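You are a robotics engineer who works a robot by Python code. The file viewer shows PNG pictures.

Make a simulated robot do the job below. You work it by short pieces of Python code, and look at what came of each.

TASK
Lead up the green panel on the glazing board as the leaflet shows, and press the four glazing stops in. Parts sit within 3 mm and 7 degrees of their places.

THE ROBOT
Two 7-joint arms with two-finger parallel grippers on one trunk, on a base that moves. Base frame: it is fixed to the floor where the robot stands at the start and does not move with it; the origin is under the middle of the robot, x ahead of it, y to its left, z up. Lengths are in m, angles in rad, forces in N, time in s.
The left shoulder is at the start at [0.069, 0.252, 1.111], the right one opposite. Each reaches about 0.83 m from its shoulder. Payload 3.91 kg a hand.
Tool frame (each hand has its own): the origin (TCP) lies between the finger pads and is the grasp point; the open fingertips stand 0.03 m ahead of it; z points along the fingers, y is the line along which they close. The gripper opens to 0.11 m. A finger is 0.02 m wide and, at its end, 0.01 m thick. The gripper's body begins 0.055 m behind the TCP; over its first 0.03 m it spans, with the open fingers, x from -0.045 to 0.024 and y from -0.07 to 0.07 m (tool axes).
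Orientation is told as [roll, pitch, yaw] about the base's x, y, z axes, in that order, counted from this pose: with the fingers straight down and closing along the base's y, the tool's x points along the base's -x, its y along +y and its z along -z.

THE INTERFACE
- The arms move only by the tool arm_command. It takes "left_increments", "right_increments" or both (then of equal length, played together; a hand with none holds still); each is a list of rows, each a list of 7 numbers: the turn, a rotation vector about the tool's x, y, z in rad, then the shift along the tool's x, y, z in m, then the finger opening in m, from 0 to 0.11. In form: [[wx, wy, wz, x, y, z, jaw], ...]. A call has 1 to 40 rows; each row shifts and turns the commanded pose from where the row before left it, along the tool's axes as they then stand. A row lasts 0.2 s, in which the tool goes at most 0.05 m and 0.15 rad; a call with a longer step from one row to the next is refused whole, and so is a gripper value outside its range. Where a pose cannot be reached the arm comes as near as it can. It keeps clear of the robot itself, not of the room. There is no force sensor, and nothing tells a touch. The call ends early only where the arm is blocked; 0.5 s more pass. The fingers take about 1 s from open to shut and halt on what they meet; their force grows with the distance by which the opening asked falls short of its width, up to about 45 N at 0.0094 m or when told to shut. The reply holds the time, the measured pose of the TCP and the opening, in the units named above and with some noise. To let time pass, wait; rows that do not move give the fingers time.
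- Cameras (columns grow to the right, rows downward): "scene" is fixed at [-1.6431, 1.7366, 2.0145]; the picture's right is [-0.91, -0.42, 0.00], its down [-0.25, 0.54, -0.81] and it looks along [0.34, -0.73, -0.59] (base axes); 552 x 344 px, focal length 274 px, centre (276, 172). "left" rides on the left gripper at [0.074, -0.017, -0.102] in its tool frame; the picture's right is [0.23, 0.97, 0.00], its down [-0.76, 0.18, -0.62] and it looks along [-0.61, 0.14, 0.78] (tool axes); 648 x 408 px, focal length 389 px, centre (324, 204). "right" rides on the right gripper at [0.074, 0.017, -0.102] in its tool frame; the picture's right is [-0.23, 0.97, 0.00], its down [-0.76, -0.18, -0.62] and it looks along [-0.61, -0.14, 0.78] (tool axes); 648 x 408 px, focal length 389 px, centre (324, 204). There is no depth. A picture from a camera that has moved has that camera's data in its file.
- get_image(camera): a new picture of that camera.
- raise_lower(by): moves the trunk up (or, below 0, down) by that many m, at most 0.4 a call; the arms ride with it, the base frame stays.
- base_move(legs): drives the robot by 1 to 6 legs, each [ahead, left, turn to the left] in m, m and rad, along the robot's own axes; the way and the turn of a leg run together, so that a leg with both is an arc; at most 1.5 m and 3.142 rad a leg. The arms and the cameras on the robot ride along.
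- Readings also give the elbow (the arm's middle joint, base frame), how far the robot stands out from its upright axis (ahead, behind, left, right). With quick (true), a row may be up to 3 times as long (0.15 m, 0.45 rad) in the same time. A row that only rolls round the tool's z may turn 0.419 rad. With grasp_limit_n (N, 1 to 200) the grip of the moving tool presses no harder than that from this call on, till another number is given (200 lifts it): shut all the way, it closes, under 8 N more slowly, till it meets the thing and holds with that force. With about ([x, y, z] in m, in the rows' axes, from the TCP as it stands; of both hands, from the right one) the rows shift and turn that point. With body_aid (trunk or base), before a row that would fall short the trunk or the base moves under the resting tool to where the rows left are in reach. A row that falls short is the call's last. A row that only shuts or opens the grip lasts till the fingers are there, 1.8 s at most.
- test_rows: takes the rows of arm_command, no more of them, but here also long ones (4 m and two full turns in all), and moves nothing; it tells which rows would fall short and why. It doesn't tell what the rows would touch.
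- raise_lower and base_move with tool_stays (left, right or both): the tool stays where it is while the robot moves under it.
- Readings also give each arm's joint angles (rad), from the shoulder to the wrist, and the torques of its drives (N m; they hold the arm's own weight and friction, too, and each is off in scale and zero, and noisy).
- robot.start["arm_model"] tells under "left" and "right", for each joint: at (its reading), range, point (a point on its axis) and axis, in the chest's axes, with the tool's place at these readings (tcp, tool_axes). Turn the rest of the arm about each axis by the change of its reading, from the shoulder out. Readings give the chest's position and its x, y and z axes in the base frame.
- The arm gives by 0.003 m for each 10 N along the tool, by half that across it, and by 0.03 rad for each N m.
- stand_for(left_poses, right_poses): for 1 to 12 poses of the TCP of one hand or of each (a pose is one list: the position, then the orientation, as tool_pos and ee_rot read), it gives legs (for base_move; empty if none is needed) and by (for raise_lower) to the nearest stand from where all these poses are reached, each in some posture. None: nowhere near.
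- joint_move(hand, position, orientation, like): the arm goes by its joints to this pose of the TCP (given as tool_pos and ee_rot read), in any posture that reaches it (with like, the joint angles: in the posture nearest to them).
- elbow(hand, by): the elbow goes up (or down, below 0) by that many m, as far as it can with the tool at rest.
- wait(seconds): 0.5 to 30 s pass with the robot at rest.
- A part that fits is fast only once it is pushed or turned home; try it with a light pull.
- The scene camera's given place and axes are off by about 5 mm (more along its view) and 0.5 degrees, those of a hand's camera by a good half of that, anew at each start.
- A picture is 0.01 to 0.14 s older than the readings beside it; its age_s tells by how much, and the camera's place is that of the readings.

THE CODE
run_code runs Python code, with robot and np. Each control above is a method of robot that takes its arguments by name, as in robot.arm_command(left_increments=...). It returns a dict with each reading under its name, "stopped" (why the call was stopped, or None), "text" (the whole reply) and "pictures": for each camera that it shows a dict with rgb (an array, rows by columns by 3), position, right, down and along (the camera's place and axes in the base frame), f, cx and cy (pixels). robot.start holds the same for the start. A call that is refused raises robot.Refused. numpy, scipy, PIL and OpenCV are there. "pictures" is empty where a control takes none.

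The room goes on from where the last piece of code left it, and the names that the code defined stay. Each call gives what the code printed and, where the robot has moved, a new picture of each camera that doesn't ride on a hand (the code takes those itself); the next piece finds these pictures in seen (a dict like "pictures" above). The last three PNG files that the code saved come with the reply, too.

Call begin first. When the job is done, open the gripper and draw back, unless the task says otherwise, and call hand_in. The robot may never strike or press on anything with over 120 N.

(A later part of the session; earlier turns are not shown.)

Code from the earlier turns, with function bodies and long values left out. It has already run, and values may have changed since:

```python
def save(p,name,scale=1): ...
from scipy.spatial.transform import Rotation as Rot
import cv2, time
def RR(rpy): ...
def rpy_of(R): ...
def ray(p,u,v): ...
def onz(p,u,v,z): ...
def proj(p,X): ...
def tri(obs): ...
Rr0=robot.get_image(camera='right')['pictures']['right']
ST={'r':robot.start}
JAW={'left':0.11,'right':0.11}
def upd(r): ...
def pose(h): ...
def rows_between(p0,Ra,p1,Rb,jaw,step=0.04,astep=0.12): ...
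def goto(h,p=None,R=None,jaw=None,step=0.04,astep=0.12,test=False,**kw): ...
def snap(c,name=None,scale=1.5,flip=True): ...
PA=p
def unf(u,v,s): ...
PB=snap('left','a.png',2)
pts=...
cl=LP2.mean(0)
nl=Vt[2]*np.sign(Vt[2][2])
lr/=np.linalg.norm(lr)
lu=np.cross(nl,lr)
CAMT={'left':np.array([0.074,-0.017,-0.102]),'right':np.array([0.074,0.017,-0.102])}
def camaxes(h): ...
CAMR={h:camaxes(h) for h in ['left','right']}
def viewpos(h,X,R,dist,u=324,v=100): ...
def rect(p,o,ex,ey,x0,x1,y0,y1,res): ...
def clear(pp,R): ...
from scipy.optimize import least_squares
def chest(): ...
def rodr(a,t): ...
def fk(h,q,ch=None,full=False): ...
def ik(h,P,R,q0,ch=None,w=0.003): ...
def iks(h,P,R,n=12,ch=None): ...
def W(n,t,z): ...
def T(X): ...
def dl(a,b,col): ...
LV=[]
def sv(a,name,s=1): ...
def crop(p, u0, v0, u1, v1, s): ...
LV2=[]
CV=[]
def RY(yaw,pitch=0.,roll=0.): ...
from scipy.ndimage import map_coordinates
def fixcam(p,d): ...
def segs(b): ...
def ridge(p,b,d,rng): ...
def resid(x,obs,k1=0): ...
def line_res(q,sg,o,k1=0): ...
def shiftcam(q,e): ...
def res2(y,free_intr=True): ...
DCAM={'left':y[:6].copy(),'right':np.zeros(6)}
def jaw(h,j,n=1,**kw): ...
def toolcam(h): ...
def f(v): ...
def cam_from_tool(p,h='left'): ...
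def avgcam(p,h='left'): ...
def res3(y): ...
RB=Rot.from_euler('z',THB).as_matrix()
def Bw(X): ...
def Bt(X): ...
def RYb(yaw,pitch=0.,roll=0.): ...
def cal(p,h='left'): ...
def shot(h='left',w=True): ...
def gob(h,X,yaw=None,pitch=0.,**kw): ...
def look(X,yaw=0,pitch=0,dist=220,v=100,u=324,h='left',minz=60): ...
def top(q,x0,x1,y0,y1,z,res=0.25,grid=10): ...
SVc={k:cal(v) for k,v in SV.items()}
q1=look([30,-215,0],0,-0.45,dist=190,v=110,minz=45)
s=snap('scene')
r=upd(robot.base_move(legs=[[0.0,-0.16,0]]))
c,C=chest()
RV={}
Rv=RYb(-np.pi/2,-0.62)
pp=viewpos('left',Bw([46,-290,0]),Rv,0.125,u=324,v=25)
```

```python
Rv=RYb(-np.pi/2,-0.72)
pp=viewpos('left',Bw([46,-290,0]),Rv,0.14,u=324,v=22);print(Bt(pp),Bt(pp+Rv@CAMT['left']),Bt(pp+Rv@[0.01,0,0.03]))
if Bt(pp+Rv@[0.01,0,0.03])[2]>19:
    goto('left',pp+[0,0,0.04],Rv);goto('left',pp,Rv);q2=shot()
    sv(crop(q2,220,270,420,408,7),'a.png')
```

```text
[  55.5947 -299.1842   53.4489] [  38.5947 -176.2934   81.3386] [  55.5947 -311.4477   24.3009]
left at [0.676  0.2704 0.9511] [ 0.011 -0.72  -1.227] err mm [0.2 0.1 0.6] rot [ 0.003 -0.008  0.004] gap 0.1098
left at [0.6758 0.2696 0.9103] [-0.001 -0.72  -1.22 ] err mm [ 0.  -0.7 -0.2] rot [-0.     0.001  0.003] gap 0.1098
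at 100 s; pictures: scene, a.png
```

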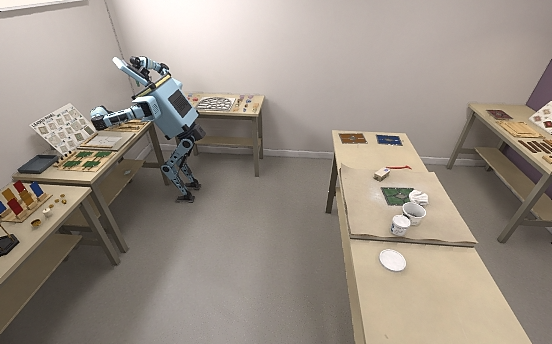

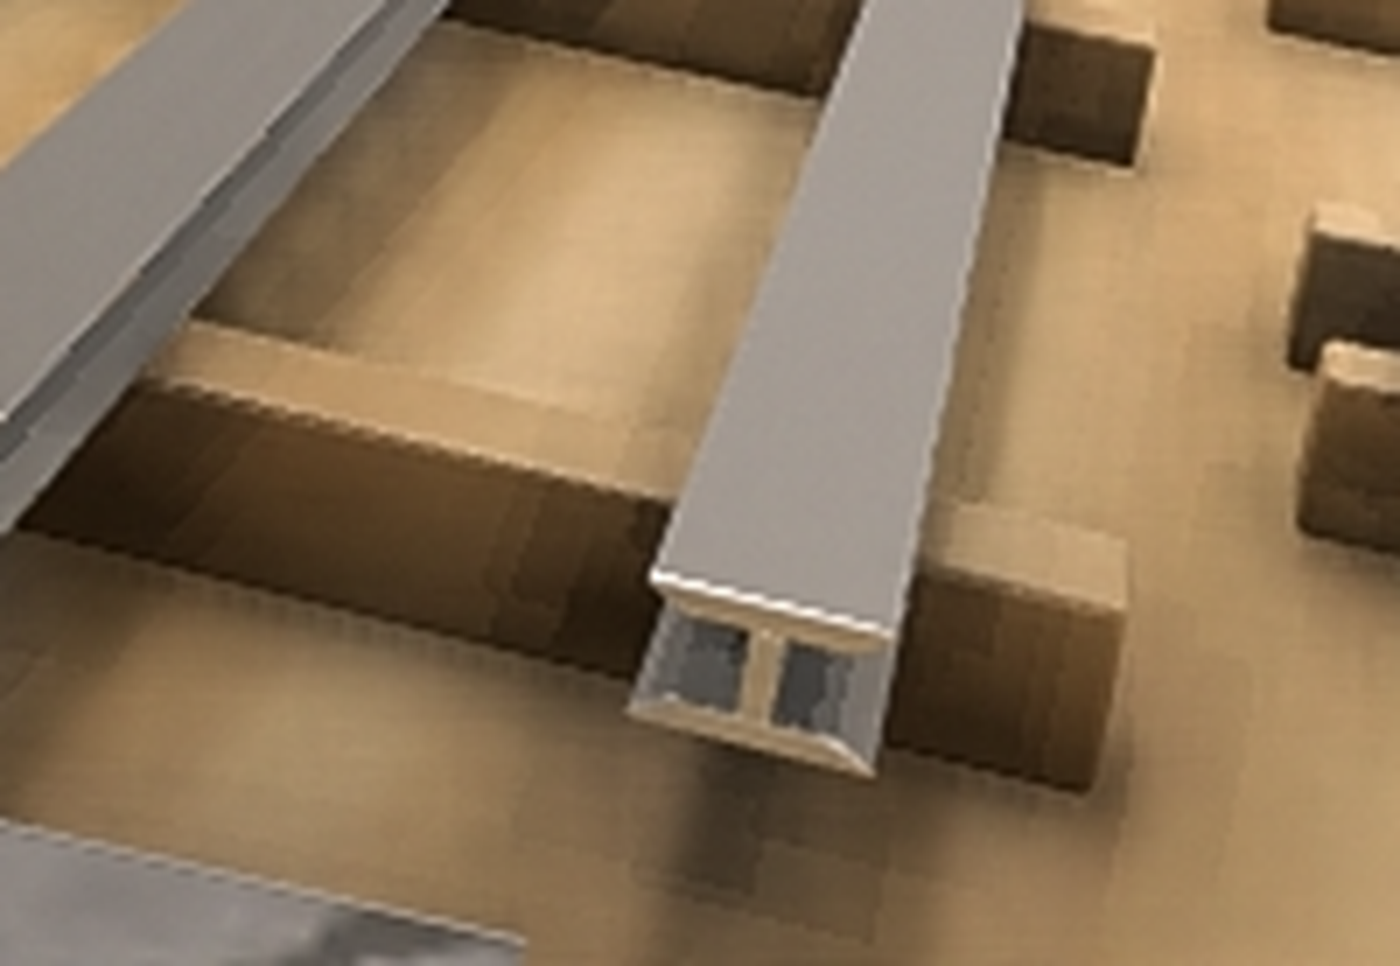

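```python
def f2(u,v): return unf(220+u/7,270+v/7,1)
A=RV['a']
X1=tri([(q2,*f2(650,573)),(A,*proj(A,[51,-289.5,0]))]);X2=tri([(q2,*f2(897,633)),(A,*proj(A,[39,-289.5,0]))]);print(X1,X2)
def onplane(q,u,v,ax,val):
    o,d=ray(q,u,v);return o+d*(val-o[ax])/d[ax]
yy=(X1[0][1]+X2[0][1])/2
for nm,u,v in [('tl',650,573),('tr',897,633),('bl',628,713),('br',876,777),('heart tl',750,628),('heart tr',782,636),('heart bl',741,712),('heart br',771,722),('ramp l',675,700),('ramp r',835,738)]:
    print(nm,onplane(q2,*f2(u,v),1,yy).round(1))
for nm,u,v in [('rail top',1128,608),('rail bot',1090,793)]: print(nm,onplane(q2,*f2(u,v),1,-310).round(1))
goto('left',pose('left')[0]+[0,0,0.06],RYb(-np.pi/2,-0.2))
RV['e']=look([-110,-465,3],-np.pi/2,0.1,200,v=100)
RV['f']=look([80,-450,-5],-np.pi/2,0.0,190,v=100)
RV['g']=look([-150,-260,3],-np.pi/2,0.1,200,v=100)
sv(np.hstack([top(RV['e'],-150,-80,-505,-415,6,0.15),top(RV['f'],45,115,-470,-430,-5,0.15),top(RV['g'],-190,-120,-300,-220,6,0.15)]),'a.png')
```

```text
(array([  50.9388, -290.7613,    8.7565]), [array([-0.5, -0.1]), array([-0. ,  0.3])]) (array([  39.1906, -290.7788,    8.7796]), [array([-0., -0.]), array([-0.,  0.])])
tl [  51.1 -290.8    8.7]
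tr [  39.2 -290.8    8.8]
bl [  51.  -290.8    1.3]
br [  38.9 -290.8    1.3]
heart tl [  46.  -290.8    7.2]
heart tr [  44.4 -290.8    7.2]
heart bl [  45.7 -290.8    2.9]
heart br [  44.2 -290.8    2.7]
ramp l [  48.9 -290.8    2.6]
ramp r [  41.1 -290.8    2.7]
rail top [  27.6 -310.     1.6]
rail bot [  27.6 -310.    -9.5]
left at [0.6757 0.27   0.9691] [-0.006 -0.201 -1.223] err mm [ 0.1  0.5 -1.3] rot [-0.003  0.005 -0.001] gap 0.1098
left at [0.5772 0.0526 0.9404] [ 0.001  0.103 -1.218] err mm [ 0.3 -1.1 -0.9] rot [0.003 0.    0.005] gap 0.1098
left at [0.7511 0.1389 0.9246] [-0.001  0.    -1.228] err mm [1.3 2.1 0.5] rot [-0.     0.001 -0.005] gap 0.1098
left at [0.4693 0.2333 0.9418] [ 0.002  0.099 -1.223] err mm [-0.1  0.4  0.5] rot [-0.    -0.002  0.   ] gap 0.1098
at 108 s; pictures: scene, a.png
```

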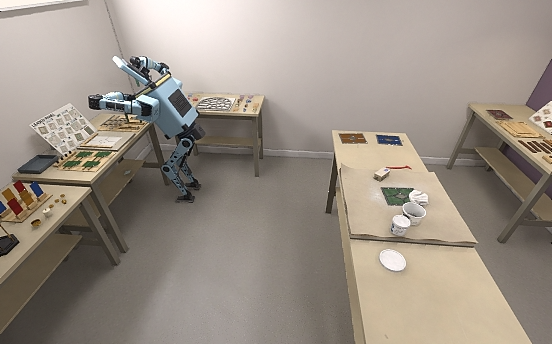

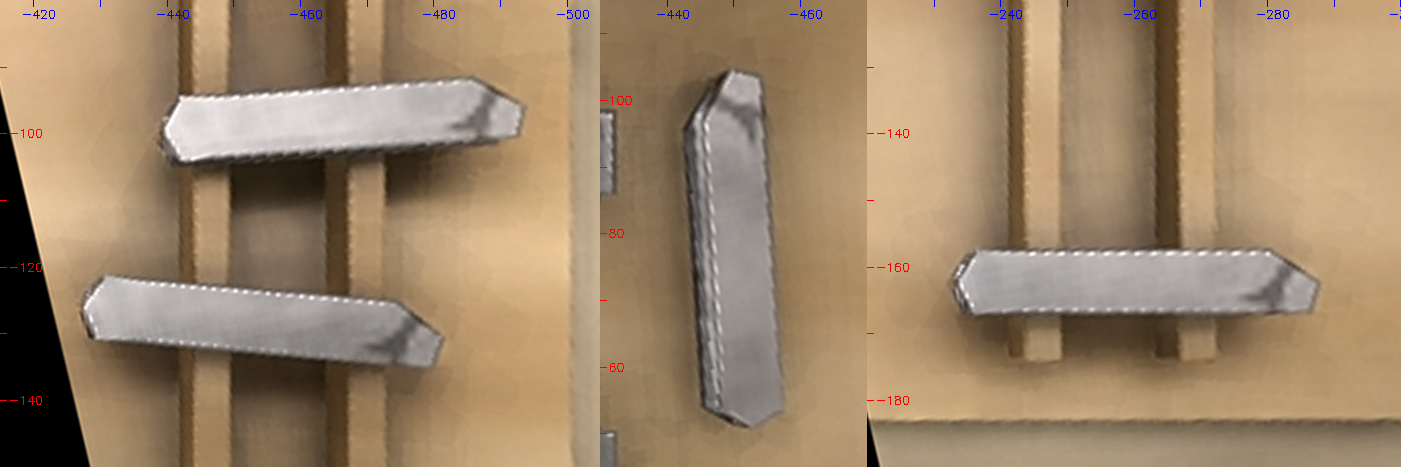

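```python
gob('left',[-20,-150,170],0,-0.3)
clb=Bt(cl);nlb=nl@RB;lrb=lr@RB;lub=lu@RB
# refine leaflet plane with calibrated cameras
LPb=[]
for a,b in pts:
    LPb.append(tri([(cal(PA),*unf(*a,2)),(cal(PB),*unf(*b,2))])[0])
LPb=np.delete(np.array(LPb),8,0);clb=LPb.mean(0);nlb=np.linalg.svd(LPb-clb)[2][2];nlb*=np.sign(nlb[2]);print(clb,nlb)
nlb=np.array([-np.cos(np.radians(30)),0,np.sin(np.radians(30))]);lrb=np.array([0,-1.,0]);lub=np.cross(nlb,lrb);print((LPb-clb)@nlb)
def onleaf(q,u,v):
    o,d=ray(q,u,v);return o+d*((clb-o)@nlb)/(d@nlb)
T9=onleaf(cal(LV[5]),*unf(130+565/3.2,120+215/3.2,1));T5=onleaf(cal(LV2[0]),*unf(130+900/3.2,120+640/3.2,1));T6=onleaf(cal(LV[3]),*unf(130+450/3.2,120+710/3.2,1));TA=onleaf(cal(LV2[1]),*unf(130+672/3.2,120+605/3.2,1))
print(T9,T5,T6,TA)
Rv=RYb(0,-0.95)
for X in (T9,T5,T6):
    pp=viewpos('left',Bw(X),Rv,0.162,v=45,u=330);tip=Bt(pp+Rv@[-0.01,0,0.03]);print(Bt(pp),(tip-clb)@nlb,(Bt(pp+Rv@[0.01,0,0.03])-clb)@nlb,goto('left',pp,Rv,test=True))
```

```text
left at [0.5545 0.3831 1.0271] [ 0.002 -0.304  0.343] err mm [ 0.6 -1.7  0.1] rot [ 0.003 -0.003 -0.004] gap 0.1098
[250.6233  21.6458 101.0236] [-0.8706  0.0134  0.4918]
[-0.3726 -1.4759  0.3246  0.6842 -2.662  -6.2866  1.4228  6.1439  2.221   0.0006]
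[256.9178 -58.5108 111.9261] [ 291.0822 -146.3513  171.1006] [256.0732 186.1102 110.4632] [ 208.2265 -116.2179   27.5903]
[230.9716 -54.0917 167.5058] 19.43111525530983 21.37200685596689 every row is in reach
[ 265.136  -141.9322  226.6803] 19.4311152553098 21.37200685596691 every row is in reach
[230.127  190.5293 166.0429] 19.43111525530984 21.372006855966912 every row is in reach
at 111 s; pictures: scene
```

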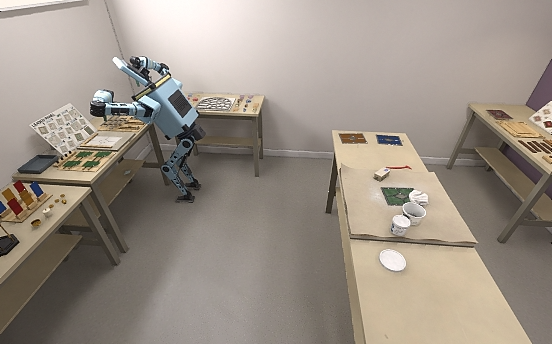

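```python
import io,contextlib
def quiet(f,*a,**k):
    with contextlib.redirect_stdout(io.StringIO()) as s: r=f(*a,**k)
    if 'STOP' in s.getvalue(): print(s.getvalue())
    return r
def merge(qs,X,half=(26,22),res=0.07):
    ims=[rect(q,X,lrb,lub,-half[0],half[0],-half[1],half[1],res).astype(np.float32) for q in qs]
    ref=ims[0].mean(2);acc=[ims[0]]
    for im in ims[1:]:
        g=im.mean(2);sh,_=cv2.phaseCorrelate(cv2.GaussianBlur(ref,(0,0),3),cv2.GaussianBlur(g,(0,0),3),cv2.createHanningWindow(ref.shape[::-1],cv2.CV_32F))
        Wm=np.array([[1,0,sh[0]],[0,1,sh[1]]],np.float32)
        try:
            _,Wm=cv2.findTransformECC(ref,g,Wm,cv2.MOTION_AFFINE,(3,100,1e-6),None,9)
            acc.append(cv2.warpAffine(im,Wm,ref.shape[::-1],flags=cv2.INTER_CUBIC+cv2.WARP_INVERSE_MAP,borderMode=cv2.BORDER_REPLICATE))
        except Exception as e: print('skip')
    m=np.mean(acc,0);m=m+1.2*(m-cv2.GaussianBlur(m,(0,0),3.5))
    return np.clip((m-60)*1.5,0,255).astype(np.uint8)
SR={}
for nm,X in (('9',T9),('5',T5+[-5,15,-5]),('6',T6)):
    pp=viewpos('left',Bw(X),Rv,0.167,v=55,u=330)
    quiet(goto,'left',Bw(Bt(pp)+nlb*40),Rv);qs=[]
    for i in range(7):
        quiet(goto,'left',Bw(Bt(pp)+lrb*np.random.uniform(-4,4)+lub*np.random.uniform(-3,3)),Rv);qs.append(shot())
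    quiet(goto,'left',Bw(Bt(pp)+nlb*40),Rv)
    SR[nm]=(qs,X)
sv(np.hstack([merge(*SR['9']),merge(*SR['6'])]),'a.png');sv(merge(*SR['5'],half=(40,25)),'b.png')
```

```text
at 142 s; pictures: scene, a.png, b.png
```

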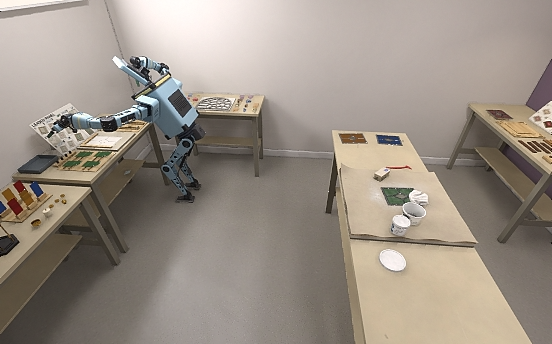

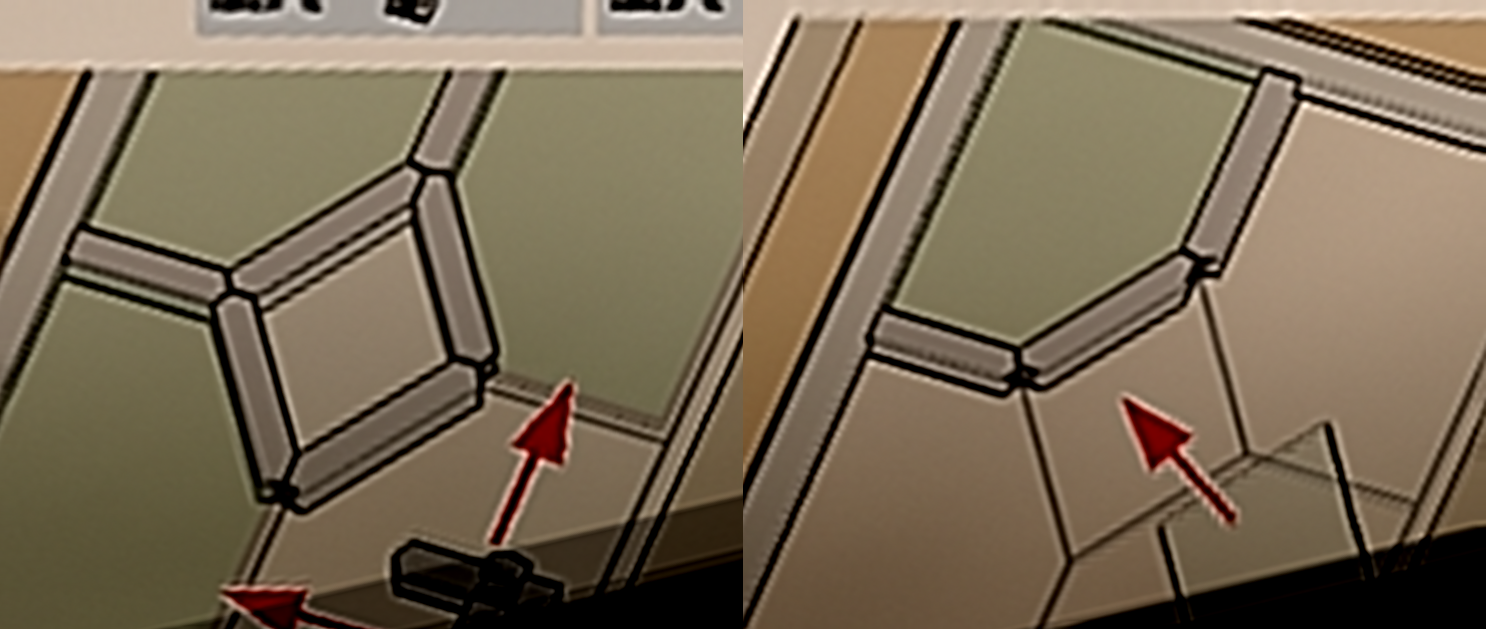

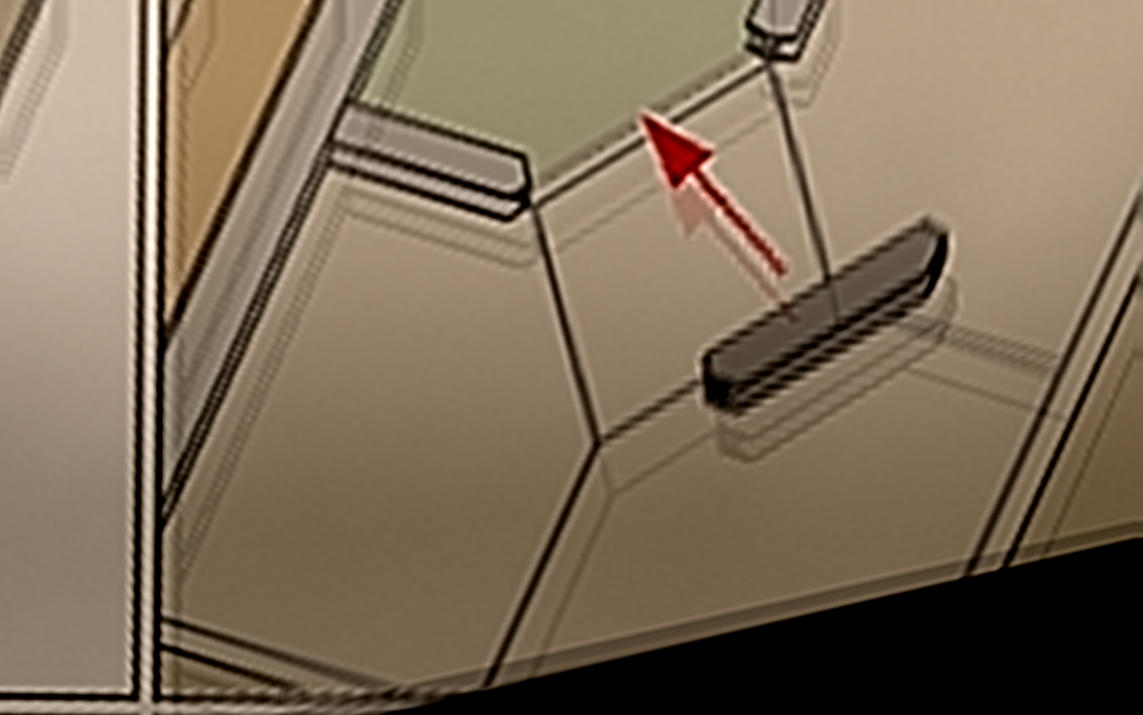

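```python
quiet(gob,'left',[40,150,170],0,-0.2)
GV={}
for k,(X,yaw,pit,dist) in {'a':([-110,235,0],0.3,0.1,290),'b':([40,235,0],0.3,0.1,290),'c':([-110,235,0],1.4,0.0,260)}.items():
    GV[k]=quiet(look,X,yaw,pit,dist,v=115)
print([k for k in GV if GV[k] is None])
sv(np.hstack([top(GV['a'],-200,10,110,350,4,0.35),top(GV['b'],-40,170,110,350,4,0.35)]),'a.png')
```

```text
[]
at 151 s; pictures: scene, a.png
```

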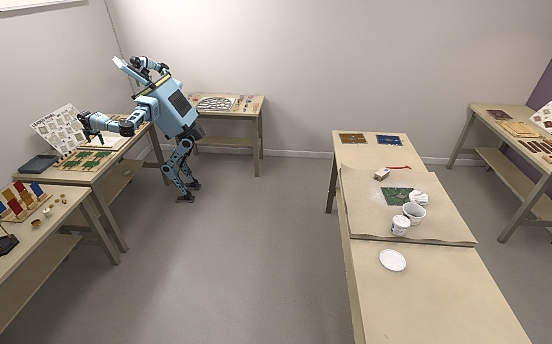

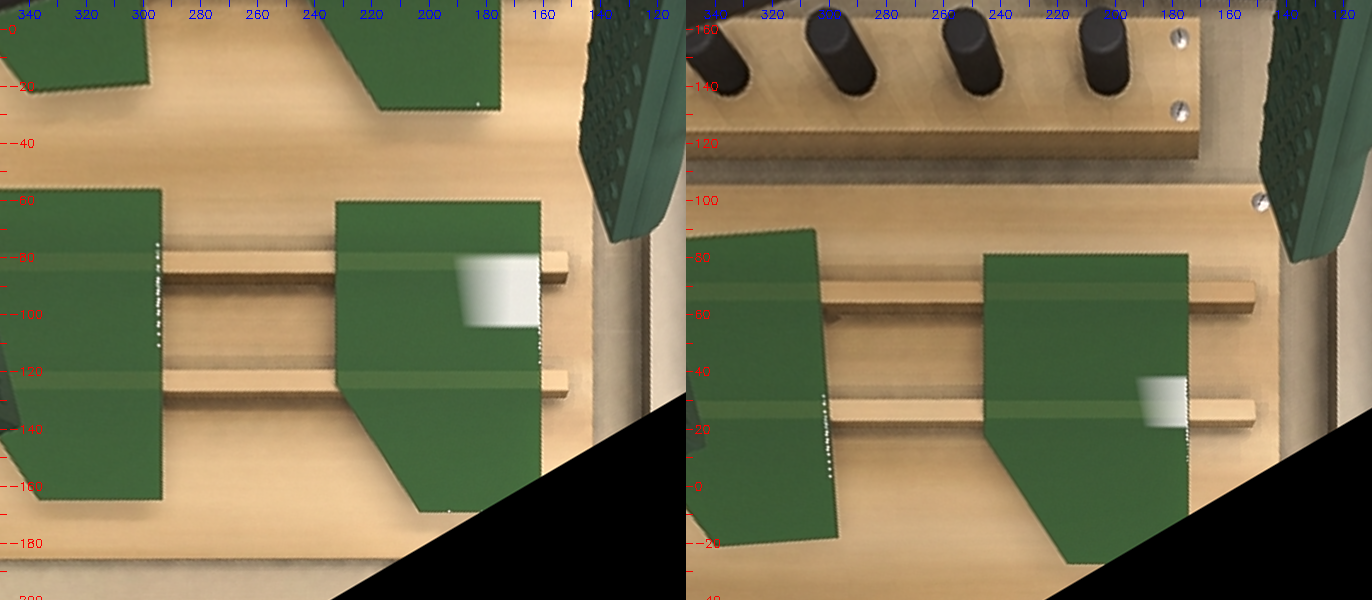

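```python
quiet(gob,'left',[-40,0,150],0)
r=upd(robot.base_move(legs=[[0.0,0.2,0]]))
def where():
    c,C=chest();print('robot',Bt([*ST['r']['robot x, y, heading'][:2],0])[:2].round(),ST['r']['robot x, y, heading'][2],'shoulders',Bt(c+C@[0.02,0.252,0]).round(),Bt(c+C@[0.02,-0.252,0]).round())
where()
PB_=np.array([(112,75),(112,-75),(-112,-75),(-112,75),(46,0),(0,-30),(-46,0),(0,30),(112,0),(0,-75),(-112,0),(0,75)],float)
PB_=np.c_[PB_,np.zeros(12)]
SEG=[(PB_[i],PB_[j]) for i,j in [(0,1),(1,2),(2,3),(3,0),(4,5),(5,6),(6,7),(7,4),(4,8),(5,9),(6,10),(7,11)]]
def movecam(q,e,c=None):
    q=dict(q);Rw=Rot.from_rotvec(e[3:6]).as_matrix();c=q['position'] if c is None else c
    q['position']=c+Rw@(q['position']-c)+e[:3]
    for k in('right','down','along'): q[k]=Rw@q[k]
    return q
def ridge2(q,sg,rng,thr=45):
    g=q['rgb'].astype(float)[...,0];out=[];ss=np.arange(-rng-4,rng+4.01,0.25)
    for k,(A,B) in enumerate(sg):
        L=np.linalg.norm(B-A)
        for s in np.arange(5,L-4.9,3)/L:
            X=A+(B-A)*s
            if (X-q['position'])@q['along']<50: continue
            u=proj(q,X);e=proj(q,X+(B-A)*0.01)-u;e/=np.linalg.norm(e);nn=np.array([-e[1],e[0]])
            if not(8<u[0]<640 and 8<u[1]<400): continue
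            w=np.arange(-2,3)[:,None]
            pr=map_coordinates(g,[u[1]+ss*nn[1]+w*e[1]-.5,u[0]+ss*nn[0]+w*e[0]-.5],order=1).mean(0)
            i=16+np.argmin(pr[16:-16]);l,r_=pr[i-16],pr[i+16]
            if min(l,r_)<120 or pr[i]>min(l,r_)-thr or abs(l-r_)>20: continue
            w=np.clip(min(l,r_)-15-pr[i-14:i+15],0,None);s0=(w*ss[i-14:i+15]).sum()/w.sum()
            out.append((k,*(u+s0*nn)))
    return np.array(out).reshape(-1,3)
def tool_of(q):
    tc=toolcam(q['hand']);Mw=np.array([q['right'],q['down'],q['along']]).T;Mt=np.array([tc['right'],tc['down'],tc['along']]).T
    R=Mw@Mt.T;return q['position']-R@tc['position']*1000,R
def loc(q,sg=None,verbose=False):
    sg=SEG if sg is None else sg;e=np.zeros(6);c=tool_of(q)[0];n=0
    for rng in (6,2):
        o=ridge2(movecam(q,e,c),sg,rng);n=len(o)
        if n<6: break
        s=least_squares(lambda e:np.r_[line_res(movecam(q,e,c),sg,o)/0.25,e[:3]/0.6,e[3:]/0.002],e,loss='soft_l1',x_scale=[1,1,1,.003,.003,.003]);e=s.x
    q2=movecam(q,e,c);q2['tcp'],q2['R']=tool_of(q2);q2['n']=n
    if verbose: print('loc n',n,'corr',e[:3].round(2),(e[3:]*1000).round(1),'tcp',q2['tcp'].round(2),'rpy',rpy_of(q2['R']).round(4))
    return q2
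# command tracking (board frame, mm)
CMD={}
def poseb(h):
    p,R=pose(h);return Bt(p),RB.T@R
def sync(h): CMD[h]=poseb(h)
def Rb(yaw=0,pitch=0,roll=0): return RR([roll,pitch,yaw])
def mv(h,X=None,R=None,jaw=None,step=40,astep=0.12,test=False,pad=0,**kw):
    p0,Ra=CMD[h];X=p0 if X is None else np.array(X,float);R=Ra if R is None else R
    j=JAW[h] if jaw is None else jaw/1000
    rows=rows_between(p0/1000,Ra,X/1000,R,j,step/1000,astep)+[[0,0,0,0,0,0,j]]*pad
    if test: return robot.test_rows(**{h+'_increments':rows})['text']
    JAW[h]=j;CMD[h]=(X,R)
    for i in range(0,len(rows),40):
        r=upd(robot.arm_command(**{h+'_increments':rows[i:i+40]},**kw))
        if r['stopped']: sync(h);raise RuntimeError('stopped at %s'%(CMD[h][0],))
    return r
sync('left');sync('right')
for X in [(0,0,90),(20,0,50),(20,0,35),(20,0,33),(25,0,33),(20,0,33),(20,10,33),(20,0,33),(60,-30,33),(20,0,33),(0,0,90),(20,0,33)]:
    X=np.array(X)+[0,0,8.]
    mv('left',X,Rb());q=loc(shot());print(X,q['n'],'pnp',(q['tcp']-X).round(2),(rpy_of(q['R'])*1000).round(1),'read',(poseb('left')[0]-X).round(1),'fk',(Bt(fk('left',ST['r']['left_joint angles'])[0])-X).round(1))
```

```text
robot [-446. -167.] 0.341 shoulders [-374.   88.  258.] [-378. -416.  258.]
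[ 0.  0. 98.] 150 pnp [0.43 0.42 0.36] [-0.8 -0.1 -1.6] read [0.3 1.1 0.6] fk [ 0.9  0.7 -0.9]
[20.  0. 58.] 139 pnp [ 0.21  1.03 -0.6 ] [-1.5  1.1 -2. ] read [ 0.2  2.3 -0.8] fk [-0.8  2.2 -0.6]
[20.  0. 43.] 127 pnp [-0.64  0.83  0.17] [-1.   1.1 -1.8] read [-0.7  0.2  0.3] fk [-2.  2. -0.]
[20.  0. 41.] 125 pnp [-0.68  0.84  0.15] [-1.   1.1 -1.7] read [-1.5  0.8  0.3] fk [-1.4  2.   0. ]
[25.  0. 41.] 122 pnp [-0.57  0.2   0.15] [-0.8  1.  -1.7] read [-1.5  0.3  0.2] fk [-1.7  0.8 -0. ]
[20.  0. 41.] 119 pnp [-0.21  0.49  0.16] [-0.5  2.  -1.8] read [-1.1  1.6 -0.3] fk [-1.1  1.4  0.2]
[20. 10. 41.] 133 pnp [-0.37  0.35  0.04] [-1.2  1.3 -1.5] read [-1.4  0.4  0.8] fk [-1.2  1.4  0.4]
[20.  0. 41.] 130 pnp [ 0.41 -0.11  0.14] [-0.9  1.  -1.9] read [ 0.2  0.5 -1. ] fk [-0.6  0.8  0.6]
[ 60. -30.  41.] 93 pnp [-0.02  0.64  0.39] [-1.7  0.5 -1.6] read [ 1.   1.5 -0.4] fk [-1.8 -0.1 -0.1]
[20.  0. 41.] 133 pnp [0.12 0.09 0.24] [-1.1  1.1 -1.8] read [ 0.3  0.8 -0.4] fk [-1.1 -0.3 -0.3]
[ 0.  0. 98.] 154 pnp [-0.01  0.44 -0.01] [-1.   0.4 -1.6] read [-0.3  0.4  0.2] fk [-0.7  0.6 -0.6]
[20.  0. 41.] 132 pnp [ 0.17  0.39 -0.26] [-1.2  0.7 -1.9] read [ 0.2  1.2 -0.2] fk [ 0.8 -0.4 -1.3]
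at 172 s; pictures: scene
```

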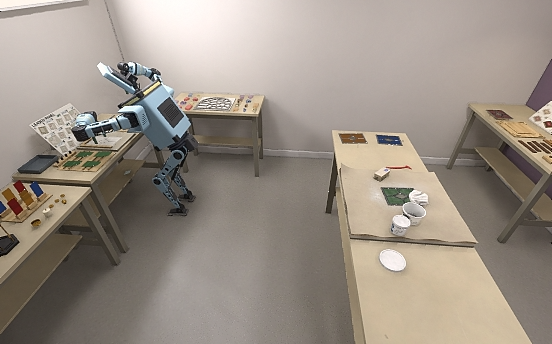

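```python
def adj(h,dp,dr=(0,0,0)):
    p,R=CMD[h];CMD[h]=(p+np.array(dp),Rot.from_rotvec(np.array(dr)/1000).as_matrix()@R)
adj('left',[-0.1,0.45,0.08],[-1.1,0.9,-1.75])
mv('left',[0,0,36],Rb(),jaw=70)
for z in (33,32,31,30.5,30,29.5,29,28.5,28,33):
    mv('left',[0,0,z]);q=loc(shot());print(z,q['n'],q['tcp'].round(2),(rpy_of(q['R'])*1000).round(1),np.round(ST['r']['left_joint torques'],1))
mv('left',[0,0,100],jaw=110)
CVc=[]
for p in CV:
    q=cal(p);q['hand']='left';CVc.append(loc(q))
sv(np.hstack([top(CVc[1],60,160,-130,130,0,0.3),top(CVc[2],-145,-45,-110,120,0,0.3)]),'a.png')
```

```text
33 120 [ 0.37  0.11 33.33] [-0.9 -0.2 -1.9] [14.3  0.2  6.   0.5  0.1 -0.1 -0.1]
32 115 [ 0.35  0.1  32.32] [-0.7 -0.6 -1.8] [14.   0.8  6.   0.7  0.  -0.2 -0. ]
31 110 [ 0.35  0.08 31.28] [-0.7 -0.5 -1.9] [14.   0.1  5.5  0.4  0.  -0.2 -0. ]
30.5 119 [ 0.36  0.08 31.31] [-0.9 -0.6 -1.9] [14.4  0.5  6.   0.4  0.  -0.2 -0.1]
30 116 [ 0.4  -0.   31.13] [ 0.3 -0.9 -2. ] [13.5  0.4  5.5  0.7  0.1 -0.2 -0.1]
29.5 117 [ 0.4  -0.   31.13] [ 0.3 -0.9 -2. ] [12.8  0.5  5.5  0.6  0.2 -0.2 -0. ]
29 112 [ 0.4  -0.   31.13] [ 0.4 -0.9 -2. ] [12.3  0.4  4.8  0.3  0.1 -0.1 -0. ]
28.5 116 [ 0.4  -0.   31.13] [ 0.3 -1.  -2. ] [12.4  0.4  4.8  0.5  0.  -0.1 -0. ]
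28 119 [ 0.4   0.   31.12] [ 0.2 -1.  -2. ] [11.7 -0.1  4.8  0.1  0.   0.1 -0.1]
33 120 [ 0.41  0.03 33.14] [-0.9 -0.5 -1.9] [14.4  0.6  6.  -0.1  0.  -0.2 -0. ]
at 182 s; pictures: scene, a.png
```

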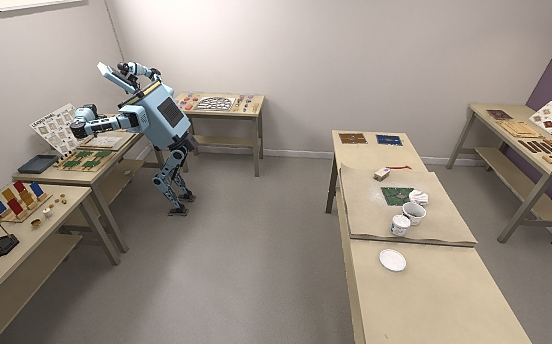

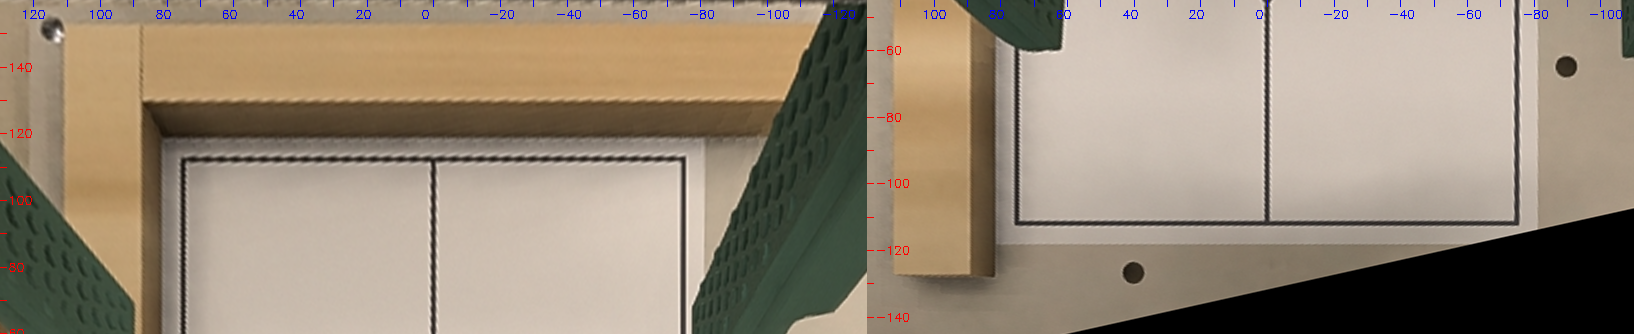

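```python
TIP=31.1
def reach(h,X,yaw,pitch=0):
    t=mv(h,X,Rb(yaw,pitch),test=True,step=45,astep=0.14);return 'ok' if 'every row' in t else t[t.find('('):][:110]
hp=np.pi/2
for X,yaw in [((-140,0,32),0),((-140,40,32),hp),((-140,40,32),-hp),((105,60,32),0),((105,60,32),hp),((105,-100,32),hp),((145,330,50),0),((145,330,50),hp),((-100,330,32),0),((-100,195,32),0),((-163,-258,32),-hp),((79,-236,25),0),((81,-274,25),0),((4,-364,32),-hp),((-127,-450,32),-hp),((46,-358,32),-hp),((-75,-278,30),-hp)]:
    print('L',X,round(yaw,2),reach('left',X,yaw))
print(CMD['right'][0],ST['r']['right_joint angles'])
for X,yaw in [((137,-358,32),hp),((137,-358,32),-hp),((195,-371,32),hp),((195,-371,32),-hp),((78,-450,25),0),((-97,-465,32),hp),((-35,-460,32),0.6),((0,0,32),0),((0,40,32),0),((-30,-40,32),0),((60,0,32),hp)]:
    print('R',X,round(yaw,2),reach('right',X,yaw))
```

```text
L (-140, 0, 32) 0 (row 4: joint 4 at its end (1 is at the shoulder); short by 0.006 m and 0.0 rad; the last pose is in reach wit
L (-140, 40, 32) 1.57 (row 11: joint 4 at its end (1 is at the shoulder); short by 0.004 m and 0.035 rad; the last pose is in reach 
L (-140, 40, 32) -1.57 (row 11: joint 4 at its end (1 is at the shoulder); short by 0.004 m and 0.035 rad; the last pose is in reach 
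L (105, 60, 32) 0 ok
L (105, 60, 32) 1.57 ok
L (105, -100, 32) 1.57 ok
L (145, 330, 50) 0 ok
L (145, 330, 50) 1.57 ok
L (-100, 330, 32) 0 ok
L (-100, 195, 32) 0 ok
L (-163, -258, 32) -1.57 ok
L (79, -236, 25) 0 ok
L (81, -274, 25) 0 ok
L (4, -364, 32) -1.57 (row 12: the arm would meet the robot's body; short by 0.028 m and 0.122 rad; no clear posture reaches the las
L (-127, -450, 32) -1.57 (row 10: the arm would meet the robot's body; short by 0.035 m and 0.122 rad; no clear posture reaches the las
L (46, -358, 32) -1.57 (row 12: the arm would meet the robot's body; short by 0.03 m and 0.122 rad; no clear posture reaches the last
L (-75, -278, 30) -1.57 ok
[ -85.6362 -445.7554  297.8719] [2.529, 1.054, -1.319, 2.103, -1.011, 1.983, -1.944]
R (137, -358, 32) 1.57 (row 8: joint 7 at its end (1 is at the shoulder); short by 0.028 m and 0.122 rad; another posture of the arm 
R (137, -358, 32) -1.57 ok
R (195, -371, 32) 1.57 (row 7: joint 7 at its end (1 is at the shoulder); short by 0.016 m and 0.07 rad; another posture of the arm r
R (195, -371, 32) -1.57 ok
R (78, -450, 25) 0 ok
R (-97, -465, 32) 1.57 (row 8: joint 7 at its end (1 is at the shoulder); short by 0.004 m and 0.035 rad; another posture of the arm 
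R (-35, -460, 32) 0.6 ok
R (0, 0, 32) 0 (row 11: the arm would meet the other arm; short by 0.043 m and 0.0 rad; no clear posture reaches the last pos
R (0, 40, 32) 0 (row 11: the arm would meet the other arm; short by 0.043 m and 0.0 rad; no clear posture reaches the last pos
R (-30, -40, 32) 0 (row 10: the arm would meet the other arm; short by 0.014 m and 0.0 rad; the last pose is in reach with the tr
R (60, 0, 32) 1.57 (row 10: joint 7 at its end (1 is at the shoulder); short by 0.008 m and 0.017 rad; no clear posture reaches t
at 182 s; pictures: scene
```

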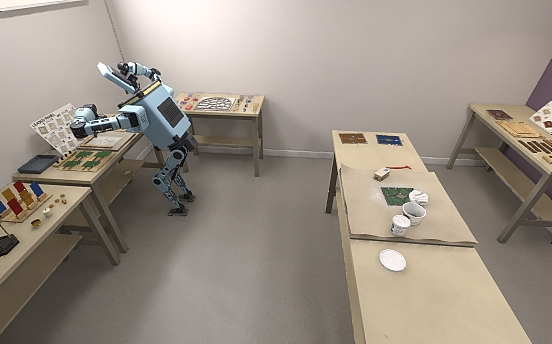

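```python
LPARK=[-60,300,170];RPARK=[-60,-430,170]
mv('left',[-40,230,170],Rb())
def base(legs):
    b0=np.array(ST['r']['robot x, y, heading']);r=upd(robot.base_move(legs=legs));b1=np.array(r['robot x, y, heading'])
    Rz=Rot.from_euler('z',b1[2]-b0[2]).as_matrix()
    for h in CMD:
        p,R=CMD[h];CMD[h]=(Bt(Rz@(Bw(p)-[*b0[:2],0])+[*b1[:2],0]),Rz@R);print(h,(poseb(h)[0]-CMD[h][0]).round(1))
    where()
base([[0,0.07,0]])
mv('left',LPARK,Rb())
CAMR['right']=np.diag([1,-1,1])@CAMR['left']@np.diag([-1,1,1])
mv('right',[-60,-300,170],Rb())
def vp(h,X,R,dist,u=324,v=100):
    return Bt(viewpos(h,Bw(X),RB@R,dist/1000,u,v))
CR=[];RES={'left':[],'right':[]}
for X,yaw,pit,dist in [((0,0,0),0,0,280),((30,0,0),0,0,215),((-50,-20,0),0,0.1,220),((0,0,0),0.8,0,250),((0,-10,0),-0.8,0,260),((0,-20,0),-1.57,0,270),((-30,-20,0),-1.57,0,215),((-10,-10,0),0.3,0.3,240),((0,0,0),0,-0.3,240)]:
    R=Rb(yaw,pit);P=vp('right',X,R,dist,v=110);t=mv('right',P,R,test=True)
    if 'every row' not in t: print(P,t[:200]);continue
    mv('right',P,R);q=shot('right');q['cmd']=CMD['right'];CR.append(q)
    pb,Rr=poseb('right');print(P.round(),(pb-P).round(1),(Rot.from_matrix(Rr@R.T).as_rotvec()*1000).round(1),ST['r']['right_joint angles'])
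mv('right',[-20,-10,95],Rb())
FR=[]
for j in (110,50,20):
    mv('right',jaw=j);FR.append(shot('right'));print(FR[-1]['gap'])
sv(np.vstack([crop(FR[0],140,160,520,340,3.6)[:,:1366],np.hstack([crop(FR[1],200,160,428,340,3),crop(FR[2],200,160,428,340,3)])[:,:1366]]),'a.png')
```

```text
left [-7.2 -0.7  0.4]
right [-4.4 -2.2 -0.4]
robot [-442.  -94.] 0.337 shoulders [-373.  158.  255.] [-377. -346.  255.]
[-41.  10. 152.] [-5.  -1.5  0.6] [ 6.  -1.  -0.5] [2.3, -0.058, -1.539, 1.587, -1.346, 1.58, -1.501]
[16.  4. 93.] [-6.8 -1.2  1.5] [ 6.  -1.  -0.5] [2.194, -0.052, -1.627, 1.443, -1.443, 1.52, -1.662]
[-57. -16.  99.] [-5.4 -2.4  0. ] [ 5. -2.  0.] [2.185, 0.024, -1.583, 1.698, -1.365, 1.534, -1.482]
[-25. -16. 125.] [-4.9 -1.8 -0.1] [1.4 1.4 4.5] [2.201, 0.019, -1.527, 1.639, -1.44, 1.606, -2.327]
[-17.  19. 134.] [-4.  -1.5 -1.4] [5.7 2.8 5.5] [2.286, -0.086, -1.6, 1.487, -1.353, 1.536, -0.787]
[  9.  17. 143.] [-5.7 -1.5 -0.1] [5.  1.  4.5] [2.323, -0.094, -1.634, 1.391, -1.307, 1.527, -0.112]
[-26.  -6.  93.] [-5.8 -1.9 -0.9] [9.  3.  3.5] [2.299, -0.017, -1.709, 1.627, -1.354, 1.415, 0.028]
[ -2.  -1. 118.] [-5.9 -1.6 -1.8] [ 4.2 -0.8  2.3] [2.143, -0.12, -1.515, 1.236, -1.26, 1.778, -2.058]
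[-58.   6. 103.] [-5.  -0.5 -0.4] [ 6.7 -5.   2.6] [2.276, -0.07, -1.648, 1.845, -1.689, 1.522, -1.229]
0.1098
0.0503
0.0202
at 214 s; pictures: scene, a.png
```

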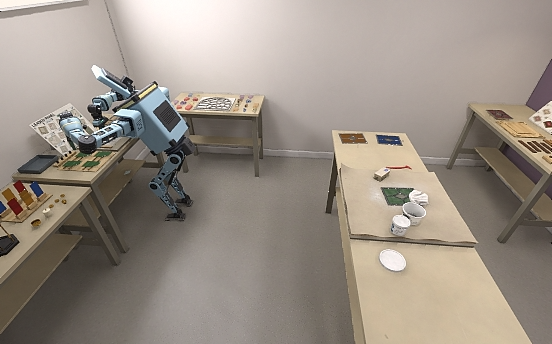

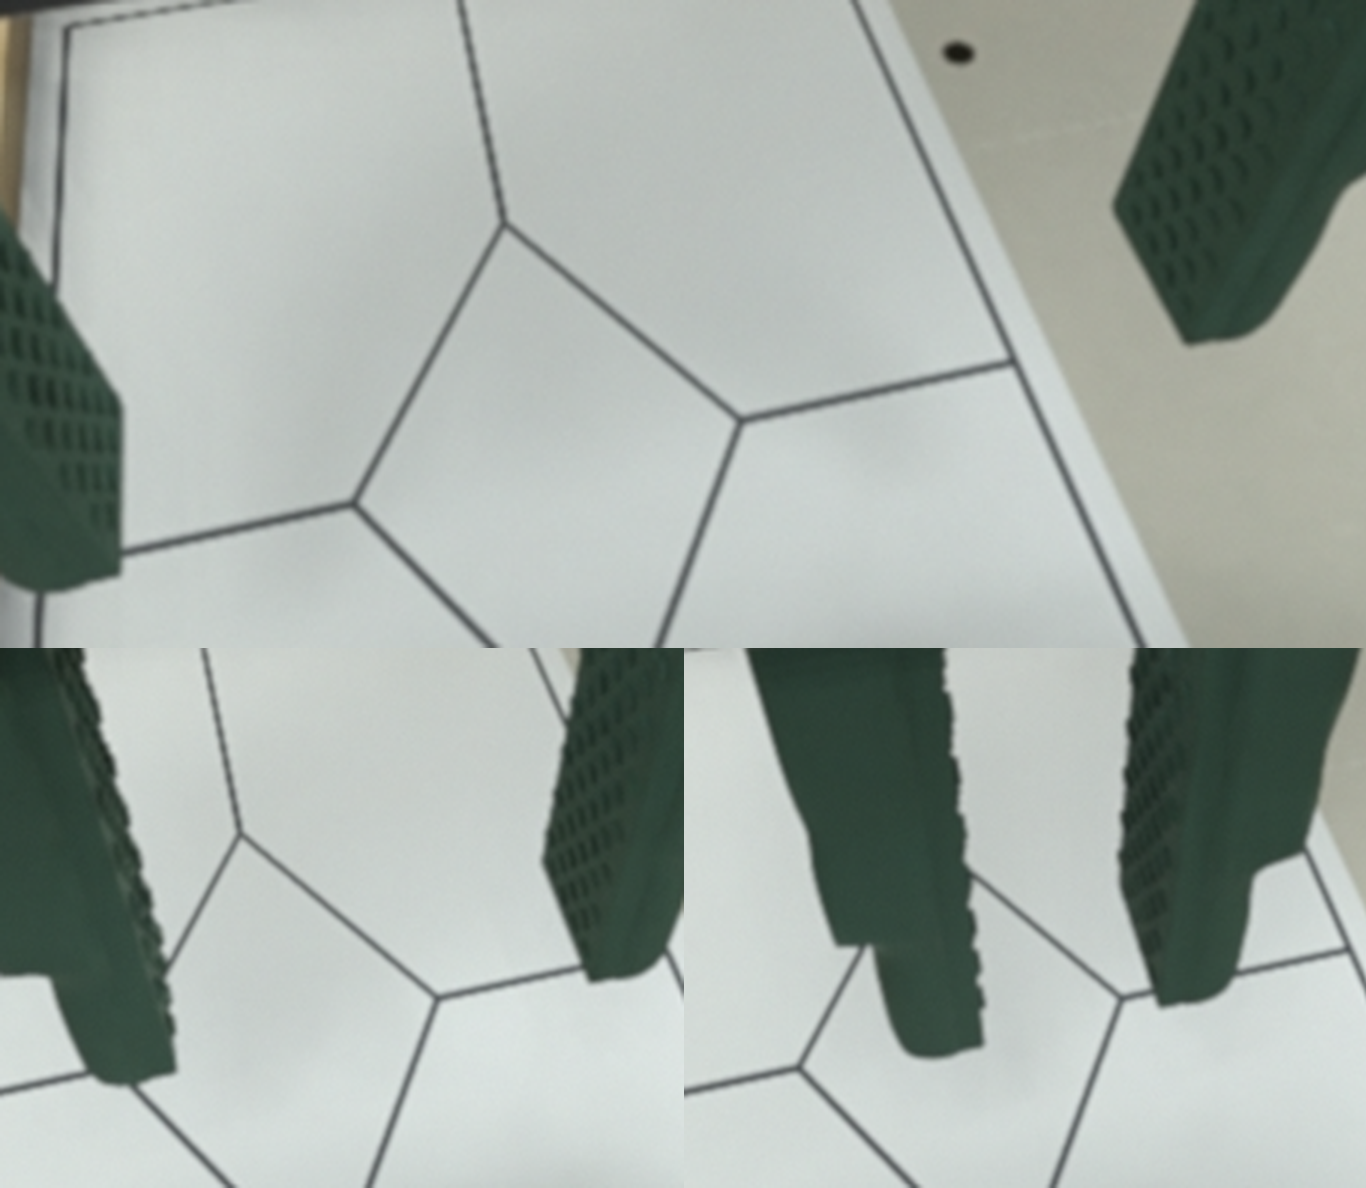

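```python
obR=[(0.1098,1,0,140+121/3.6,160+574/3.6),(0.1098,1,1,140+122/3.6,160+406/3.6),(0.1098,-1,0,140+1187/3.6,160+345/3.6),(0.1098,-1,1,140+1112/3.6,160+205/3.6),(0.0503,1,0,200+177/3,160+424/3),(0.0503,-1,0,200+590/3,160+334/3),(0.0503,-1,1,200+542/3,160+212/3),(0.0202,1,0,300,160+397/3),(0.0202,-1,0,200+476/3,160+359/3),(0.0202,-1,1,200+436/3,160+234/3)]
def recal(q):
    o=cal(q['raw'],q['hand']);o['hand']=q['hand'];return o
def fR(v,obsR):
    DCAM['right']=v[:6];tc=toolcam('right');E=v[6:].reshape(-1,6)*[1000,1000,1000,1,1,1]
    fr=np.concatenate([proj(tc,[0.0096*(1-2*k),s*(g/2+0.00087),0.030])-unf(a,b,1) for g,s,k,a,b in obR])/0.6
    if obsR is None: return np.r_[fr,v[:3]/0.003,v[3:6]/0.005,v[6:]]
    return np.concatenate([fr,v[:3]/0.003,v[3:6]/0.005,(E/([0.5]*3+[0.0015]*3)).ravel()]+[line_res(movecam(recal(q),e),SEG,o)/0.25 for q,e,o in zip(CR,E,obsR)])
v=least_squares(fR,np.zeros(6+6*len(CR)),args=(None,),x_scale=0.001).x;print(v[:6]*1000)
for rng in (8,4):
    DCAM['right']=v[:6];obsR=[ridge2(movecam(recal(q),e),SEG,rng,30) for q,e in zip(CR,v[6:].reshape(-1,6)*[1000,1000,1000,1,1,1])]
    s=least_squares(fR,v,args=(obsR,),x_scale=0.001,loss='soft_l1');v=s.x;print([len(o) for o in obsR],v[:6]*1000,s.cost)
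DCAM['right']=v[:6].copy();print((v[6:].reshape(-1,6)*1000).round(1),(s.fun[:20]*0.6).round(1))
D=[]
for q in CR:
    l=loc(recal(q));D.append(np.r_[l['tcp']-q['cmd'][0],Rot.from_matrix(l['R']@q['cmd'][1].T).as_rotvec()*1000])
print(np.round(D,1));D=np.mean(D,0);adj('right',D[:3],D[3:])
mv('right',[-20,-10,40],Rb(),jaw=70)
for z in (33,31,30,29,33):
    mv('right',[-20,-10,z]);q=loc(shot('right'));print(z,q['n'],q['tcp'].round(2),(rpy_of(q['R'])*1000).round(1))
mv('right',[-20,-10,100])
```

```text
[-0.158  -0.2097  1.7977 -0.7859  1.5065  3.3101]
[192, 159, 180, 153, 229, 218, 200, 180, 198] [-0.4027 -0.2775  1.5909 -1.4467  3.0218  2.1898] 67.02675426601036
[192, 151, 180, 155, 229, 218, 198, 180, 196] [-0.4125 -0.2791  1.5871 -1.4677  3.0779  2.2228] 66.10914659552407
[[-0.3  0.2 -0.1  0.   0.   0.4]
 [ 1.7 -0.5 -0.3 -1.2  0.7  0.5]
 [-0.2 -0.4  0.6 -0.1  0.  -0.6]
 [-0.3 -0.7 -0.  -0.5 -0.3 -0.1]
 [-0.4 -0.3  0.1 -0.9  0.3 -1.2]
 [ 0.2 -0.7 -0.2  0.2  0.1 -0.3]
 [ 0.2  0.   0.3 -3.  -0.9  0.2]
 [ 0.5 -0.2  0.7 -1.2 -0.6  0.2]
 [-0.2 -1.3 -0.   0.3  0.5  0.9]] [-0.  -0.1 -0.2  1.   0.2 -0.2  0.3 -0.3  0.   0.1 -0.  -0.3  0.1 -0.1 -0.2 -0.   0.4 -0.2  0.5  0.1]
[[-5.1 -0.8  0.3  4.9 -0.9  0.3]
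 [-5.2 -2.2  0.8  4.9  0.5  0. ]
 [-5.3 -2.4  0.8  4.5 -1.8  0.2]
 [-5.2 -1.9  0.3  1.6  0.2  2.1]
 [-4.5 -2.1 -0.9  4.5  2.8  3.5]
 [-4.6 -2.2 -0.2  4.9  0.2  3.8]
 [-5.  -1.9 -0.9  5.1  0.9  3.7]
 [-4.4 -2.  -0.7  3.1 -1.2  1.9]
 [-5.1 -2.1 -0.7  7.2 -4.4  4. ]]
33 132 [-19.49  -9.95  32.92] [-1.7  1.   1.4]
31 128 [-20.45  -9.98  30.99] [-0.9  1.7  2. ]
30 128 [-20.47  -9.92  30.97] [-0.8  0.1  1.6]
29 125 [-20.47  -9.92  30.97] [-0.7  0.   1.6]
33 130 [-20.34  -9.99  32.38] [-1.7  0.8  1.2]
at 220 s; pictures: scene
```

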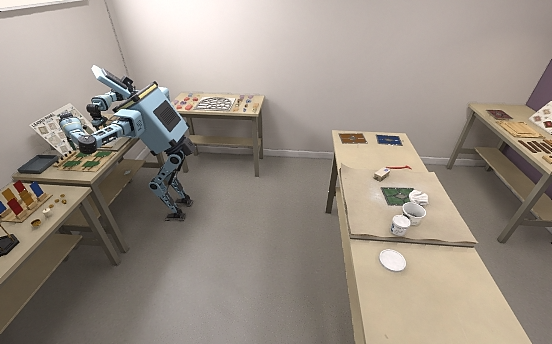

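```python
def reproj(q,x,y,z0,z1): 
    o=q['position'];X=np.array([x,y,z0],float);return (o+(X-o)*(z1-o[2])/(z0-o[2])).round(1)
print(reproj(RV['a'],143.5,-238.7,0,8.7),reproj(RV['b'],145,-477.5,0,8.7),reproj(RV['a'],202,-252.5,0,8.7),reproj(RV['b'],203,-491.5,0,8.7))
print(reproj(RV['a'],97.5,-289.5,0,8.7),reproj(RV['b'],99,-427,0,8.7),reproj(RV['a'],51,-289.5,0,8.7),reproj(RV['b'],52.5,-427,0,8.7))
def poly(P,x,y,th):
    c,s=np.cos(th),np.sin(th);return np.asarray(P,float)@np.array([[c,s],[-s,c]])+[x,y]
def bar(L,Wd): return [(L/2,Wd/2),(L/2,-Wd/2),(-L/2,-Wd/2),(-L/2,Wd/2)]
def topo(q,x0,x1,y0,y1,z,res=0.25,polys=(),grid=10,col=(255,0,255)):
    a=top(q,x0,x1,y0,y1,z,res,grid)
    for P in polys:
        P=np.asarray(P,float);pts=np.c_[(y1-P[:,1])/res-.5,(x1-P[:,0])/res-.5]
        cv2.polylines(a,[np.round(pts*16).astype(np.int32)],True,col,1,cv2.LINE_AA,4)
    return a
mv('right',[100,-300,130],Rb(-hp),jaw=50)
mv('right',[135.5,-357,75])
q=shot('right');print(tool_of(q)[0],poseb('right')[0])
sv(topo(q,110,165,-480,-270,8.7,0.2,[poly(bar(236,12),135.5,-357,hp+0.003)]),'a.png')
```

```text
[ 140.2 -241.6    8.7] [ 141.7 -476.5    8.7] [ 196.8 -255.     8.7] [ 197.8 -490.1    8.7]
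[  95.8 -290.8    8.7] [  97.3 -427.7    8.7] [  50.8 -290.8    8.7] [  52.3 -427.7    8.7]
[ 135.2418 -357.8715   74.433 ] [ 134.1982 -357.9726   74.6719]
at 225 s; pictures: scene, a.png
```

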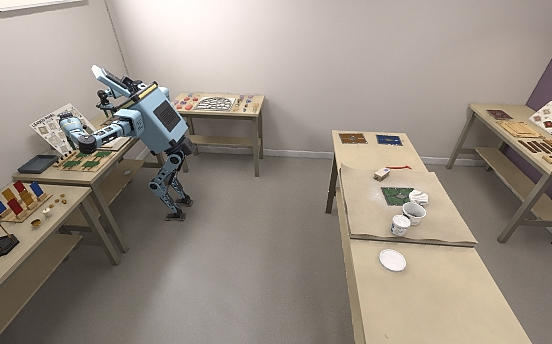

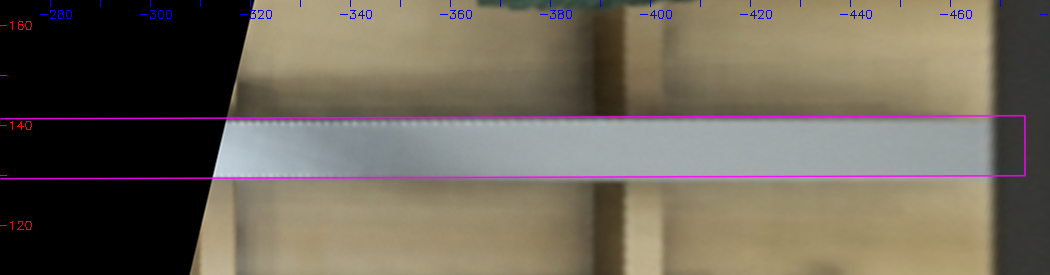

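```python
TIPH={'left':31.1,'right':31.0}
def down(h,z,fine=8):
    p=CMD[h][0]
    if p[2]>z+fine+1: mv(h,[p[0],p[1],z+fine],step=20)
    mv(h,[p[0],p[1],z],step=3)
def up(h,z):
    p=CMD[h][0]
    if z>p[2]+12: mv(h,[p[0],p[1],p[2]+10],step=4)
    mv(h,[p[0],p[1],z],step=25)
def grip(h,F=20):
    r=mv(h,jaw=0,grasp_limit_n=F);r=upd(robot.wait(seconds=0.5));print('gap',r[h+'_finger_gap']*1000);return r[h+'_finger_gap']*1000
def release(h,j):
    g=ST['r'][h+'_finger_gap']*1000
    mv(h,jaw=j,pad=1)
def view(q,name='a.png',box=(150,120,510,408),s=2.2): sv(crop(q,*box,s),name)
mv('right',[135.2,-359,60],Rb(-hp+0.003),jaw=34)
down('right',31.6)
grip('right')
up('right',70)
q=shot('right');print(q['gap']);view(q)
```

```text
gap 11.299999999999999
0.0112
at 232 s; pictures: scene, a.png
```

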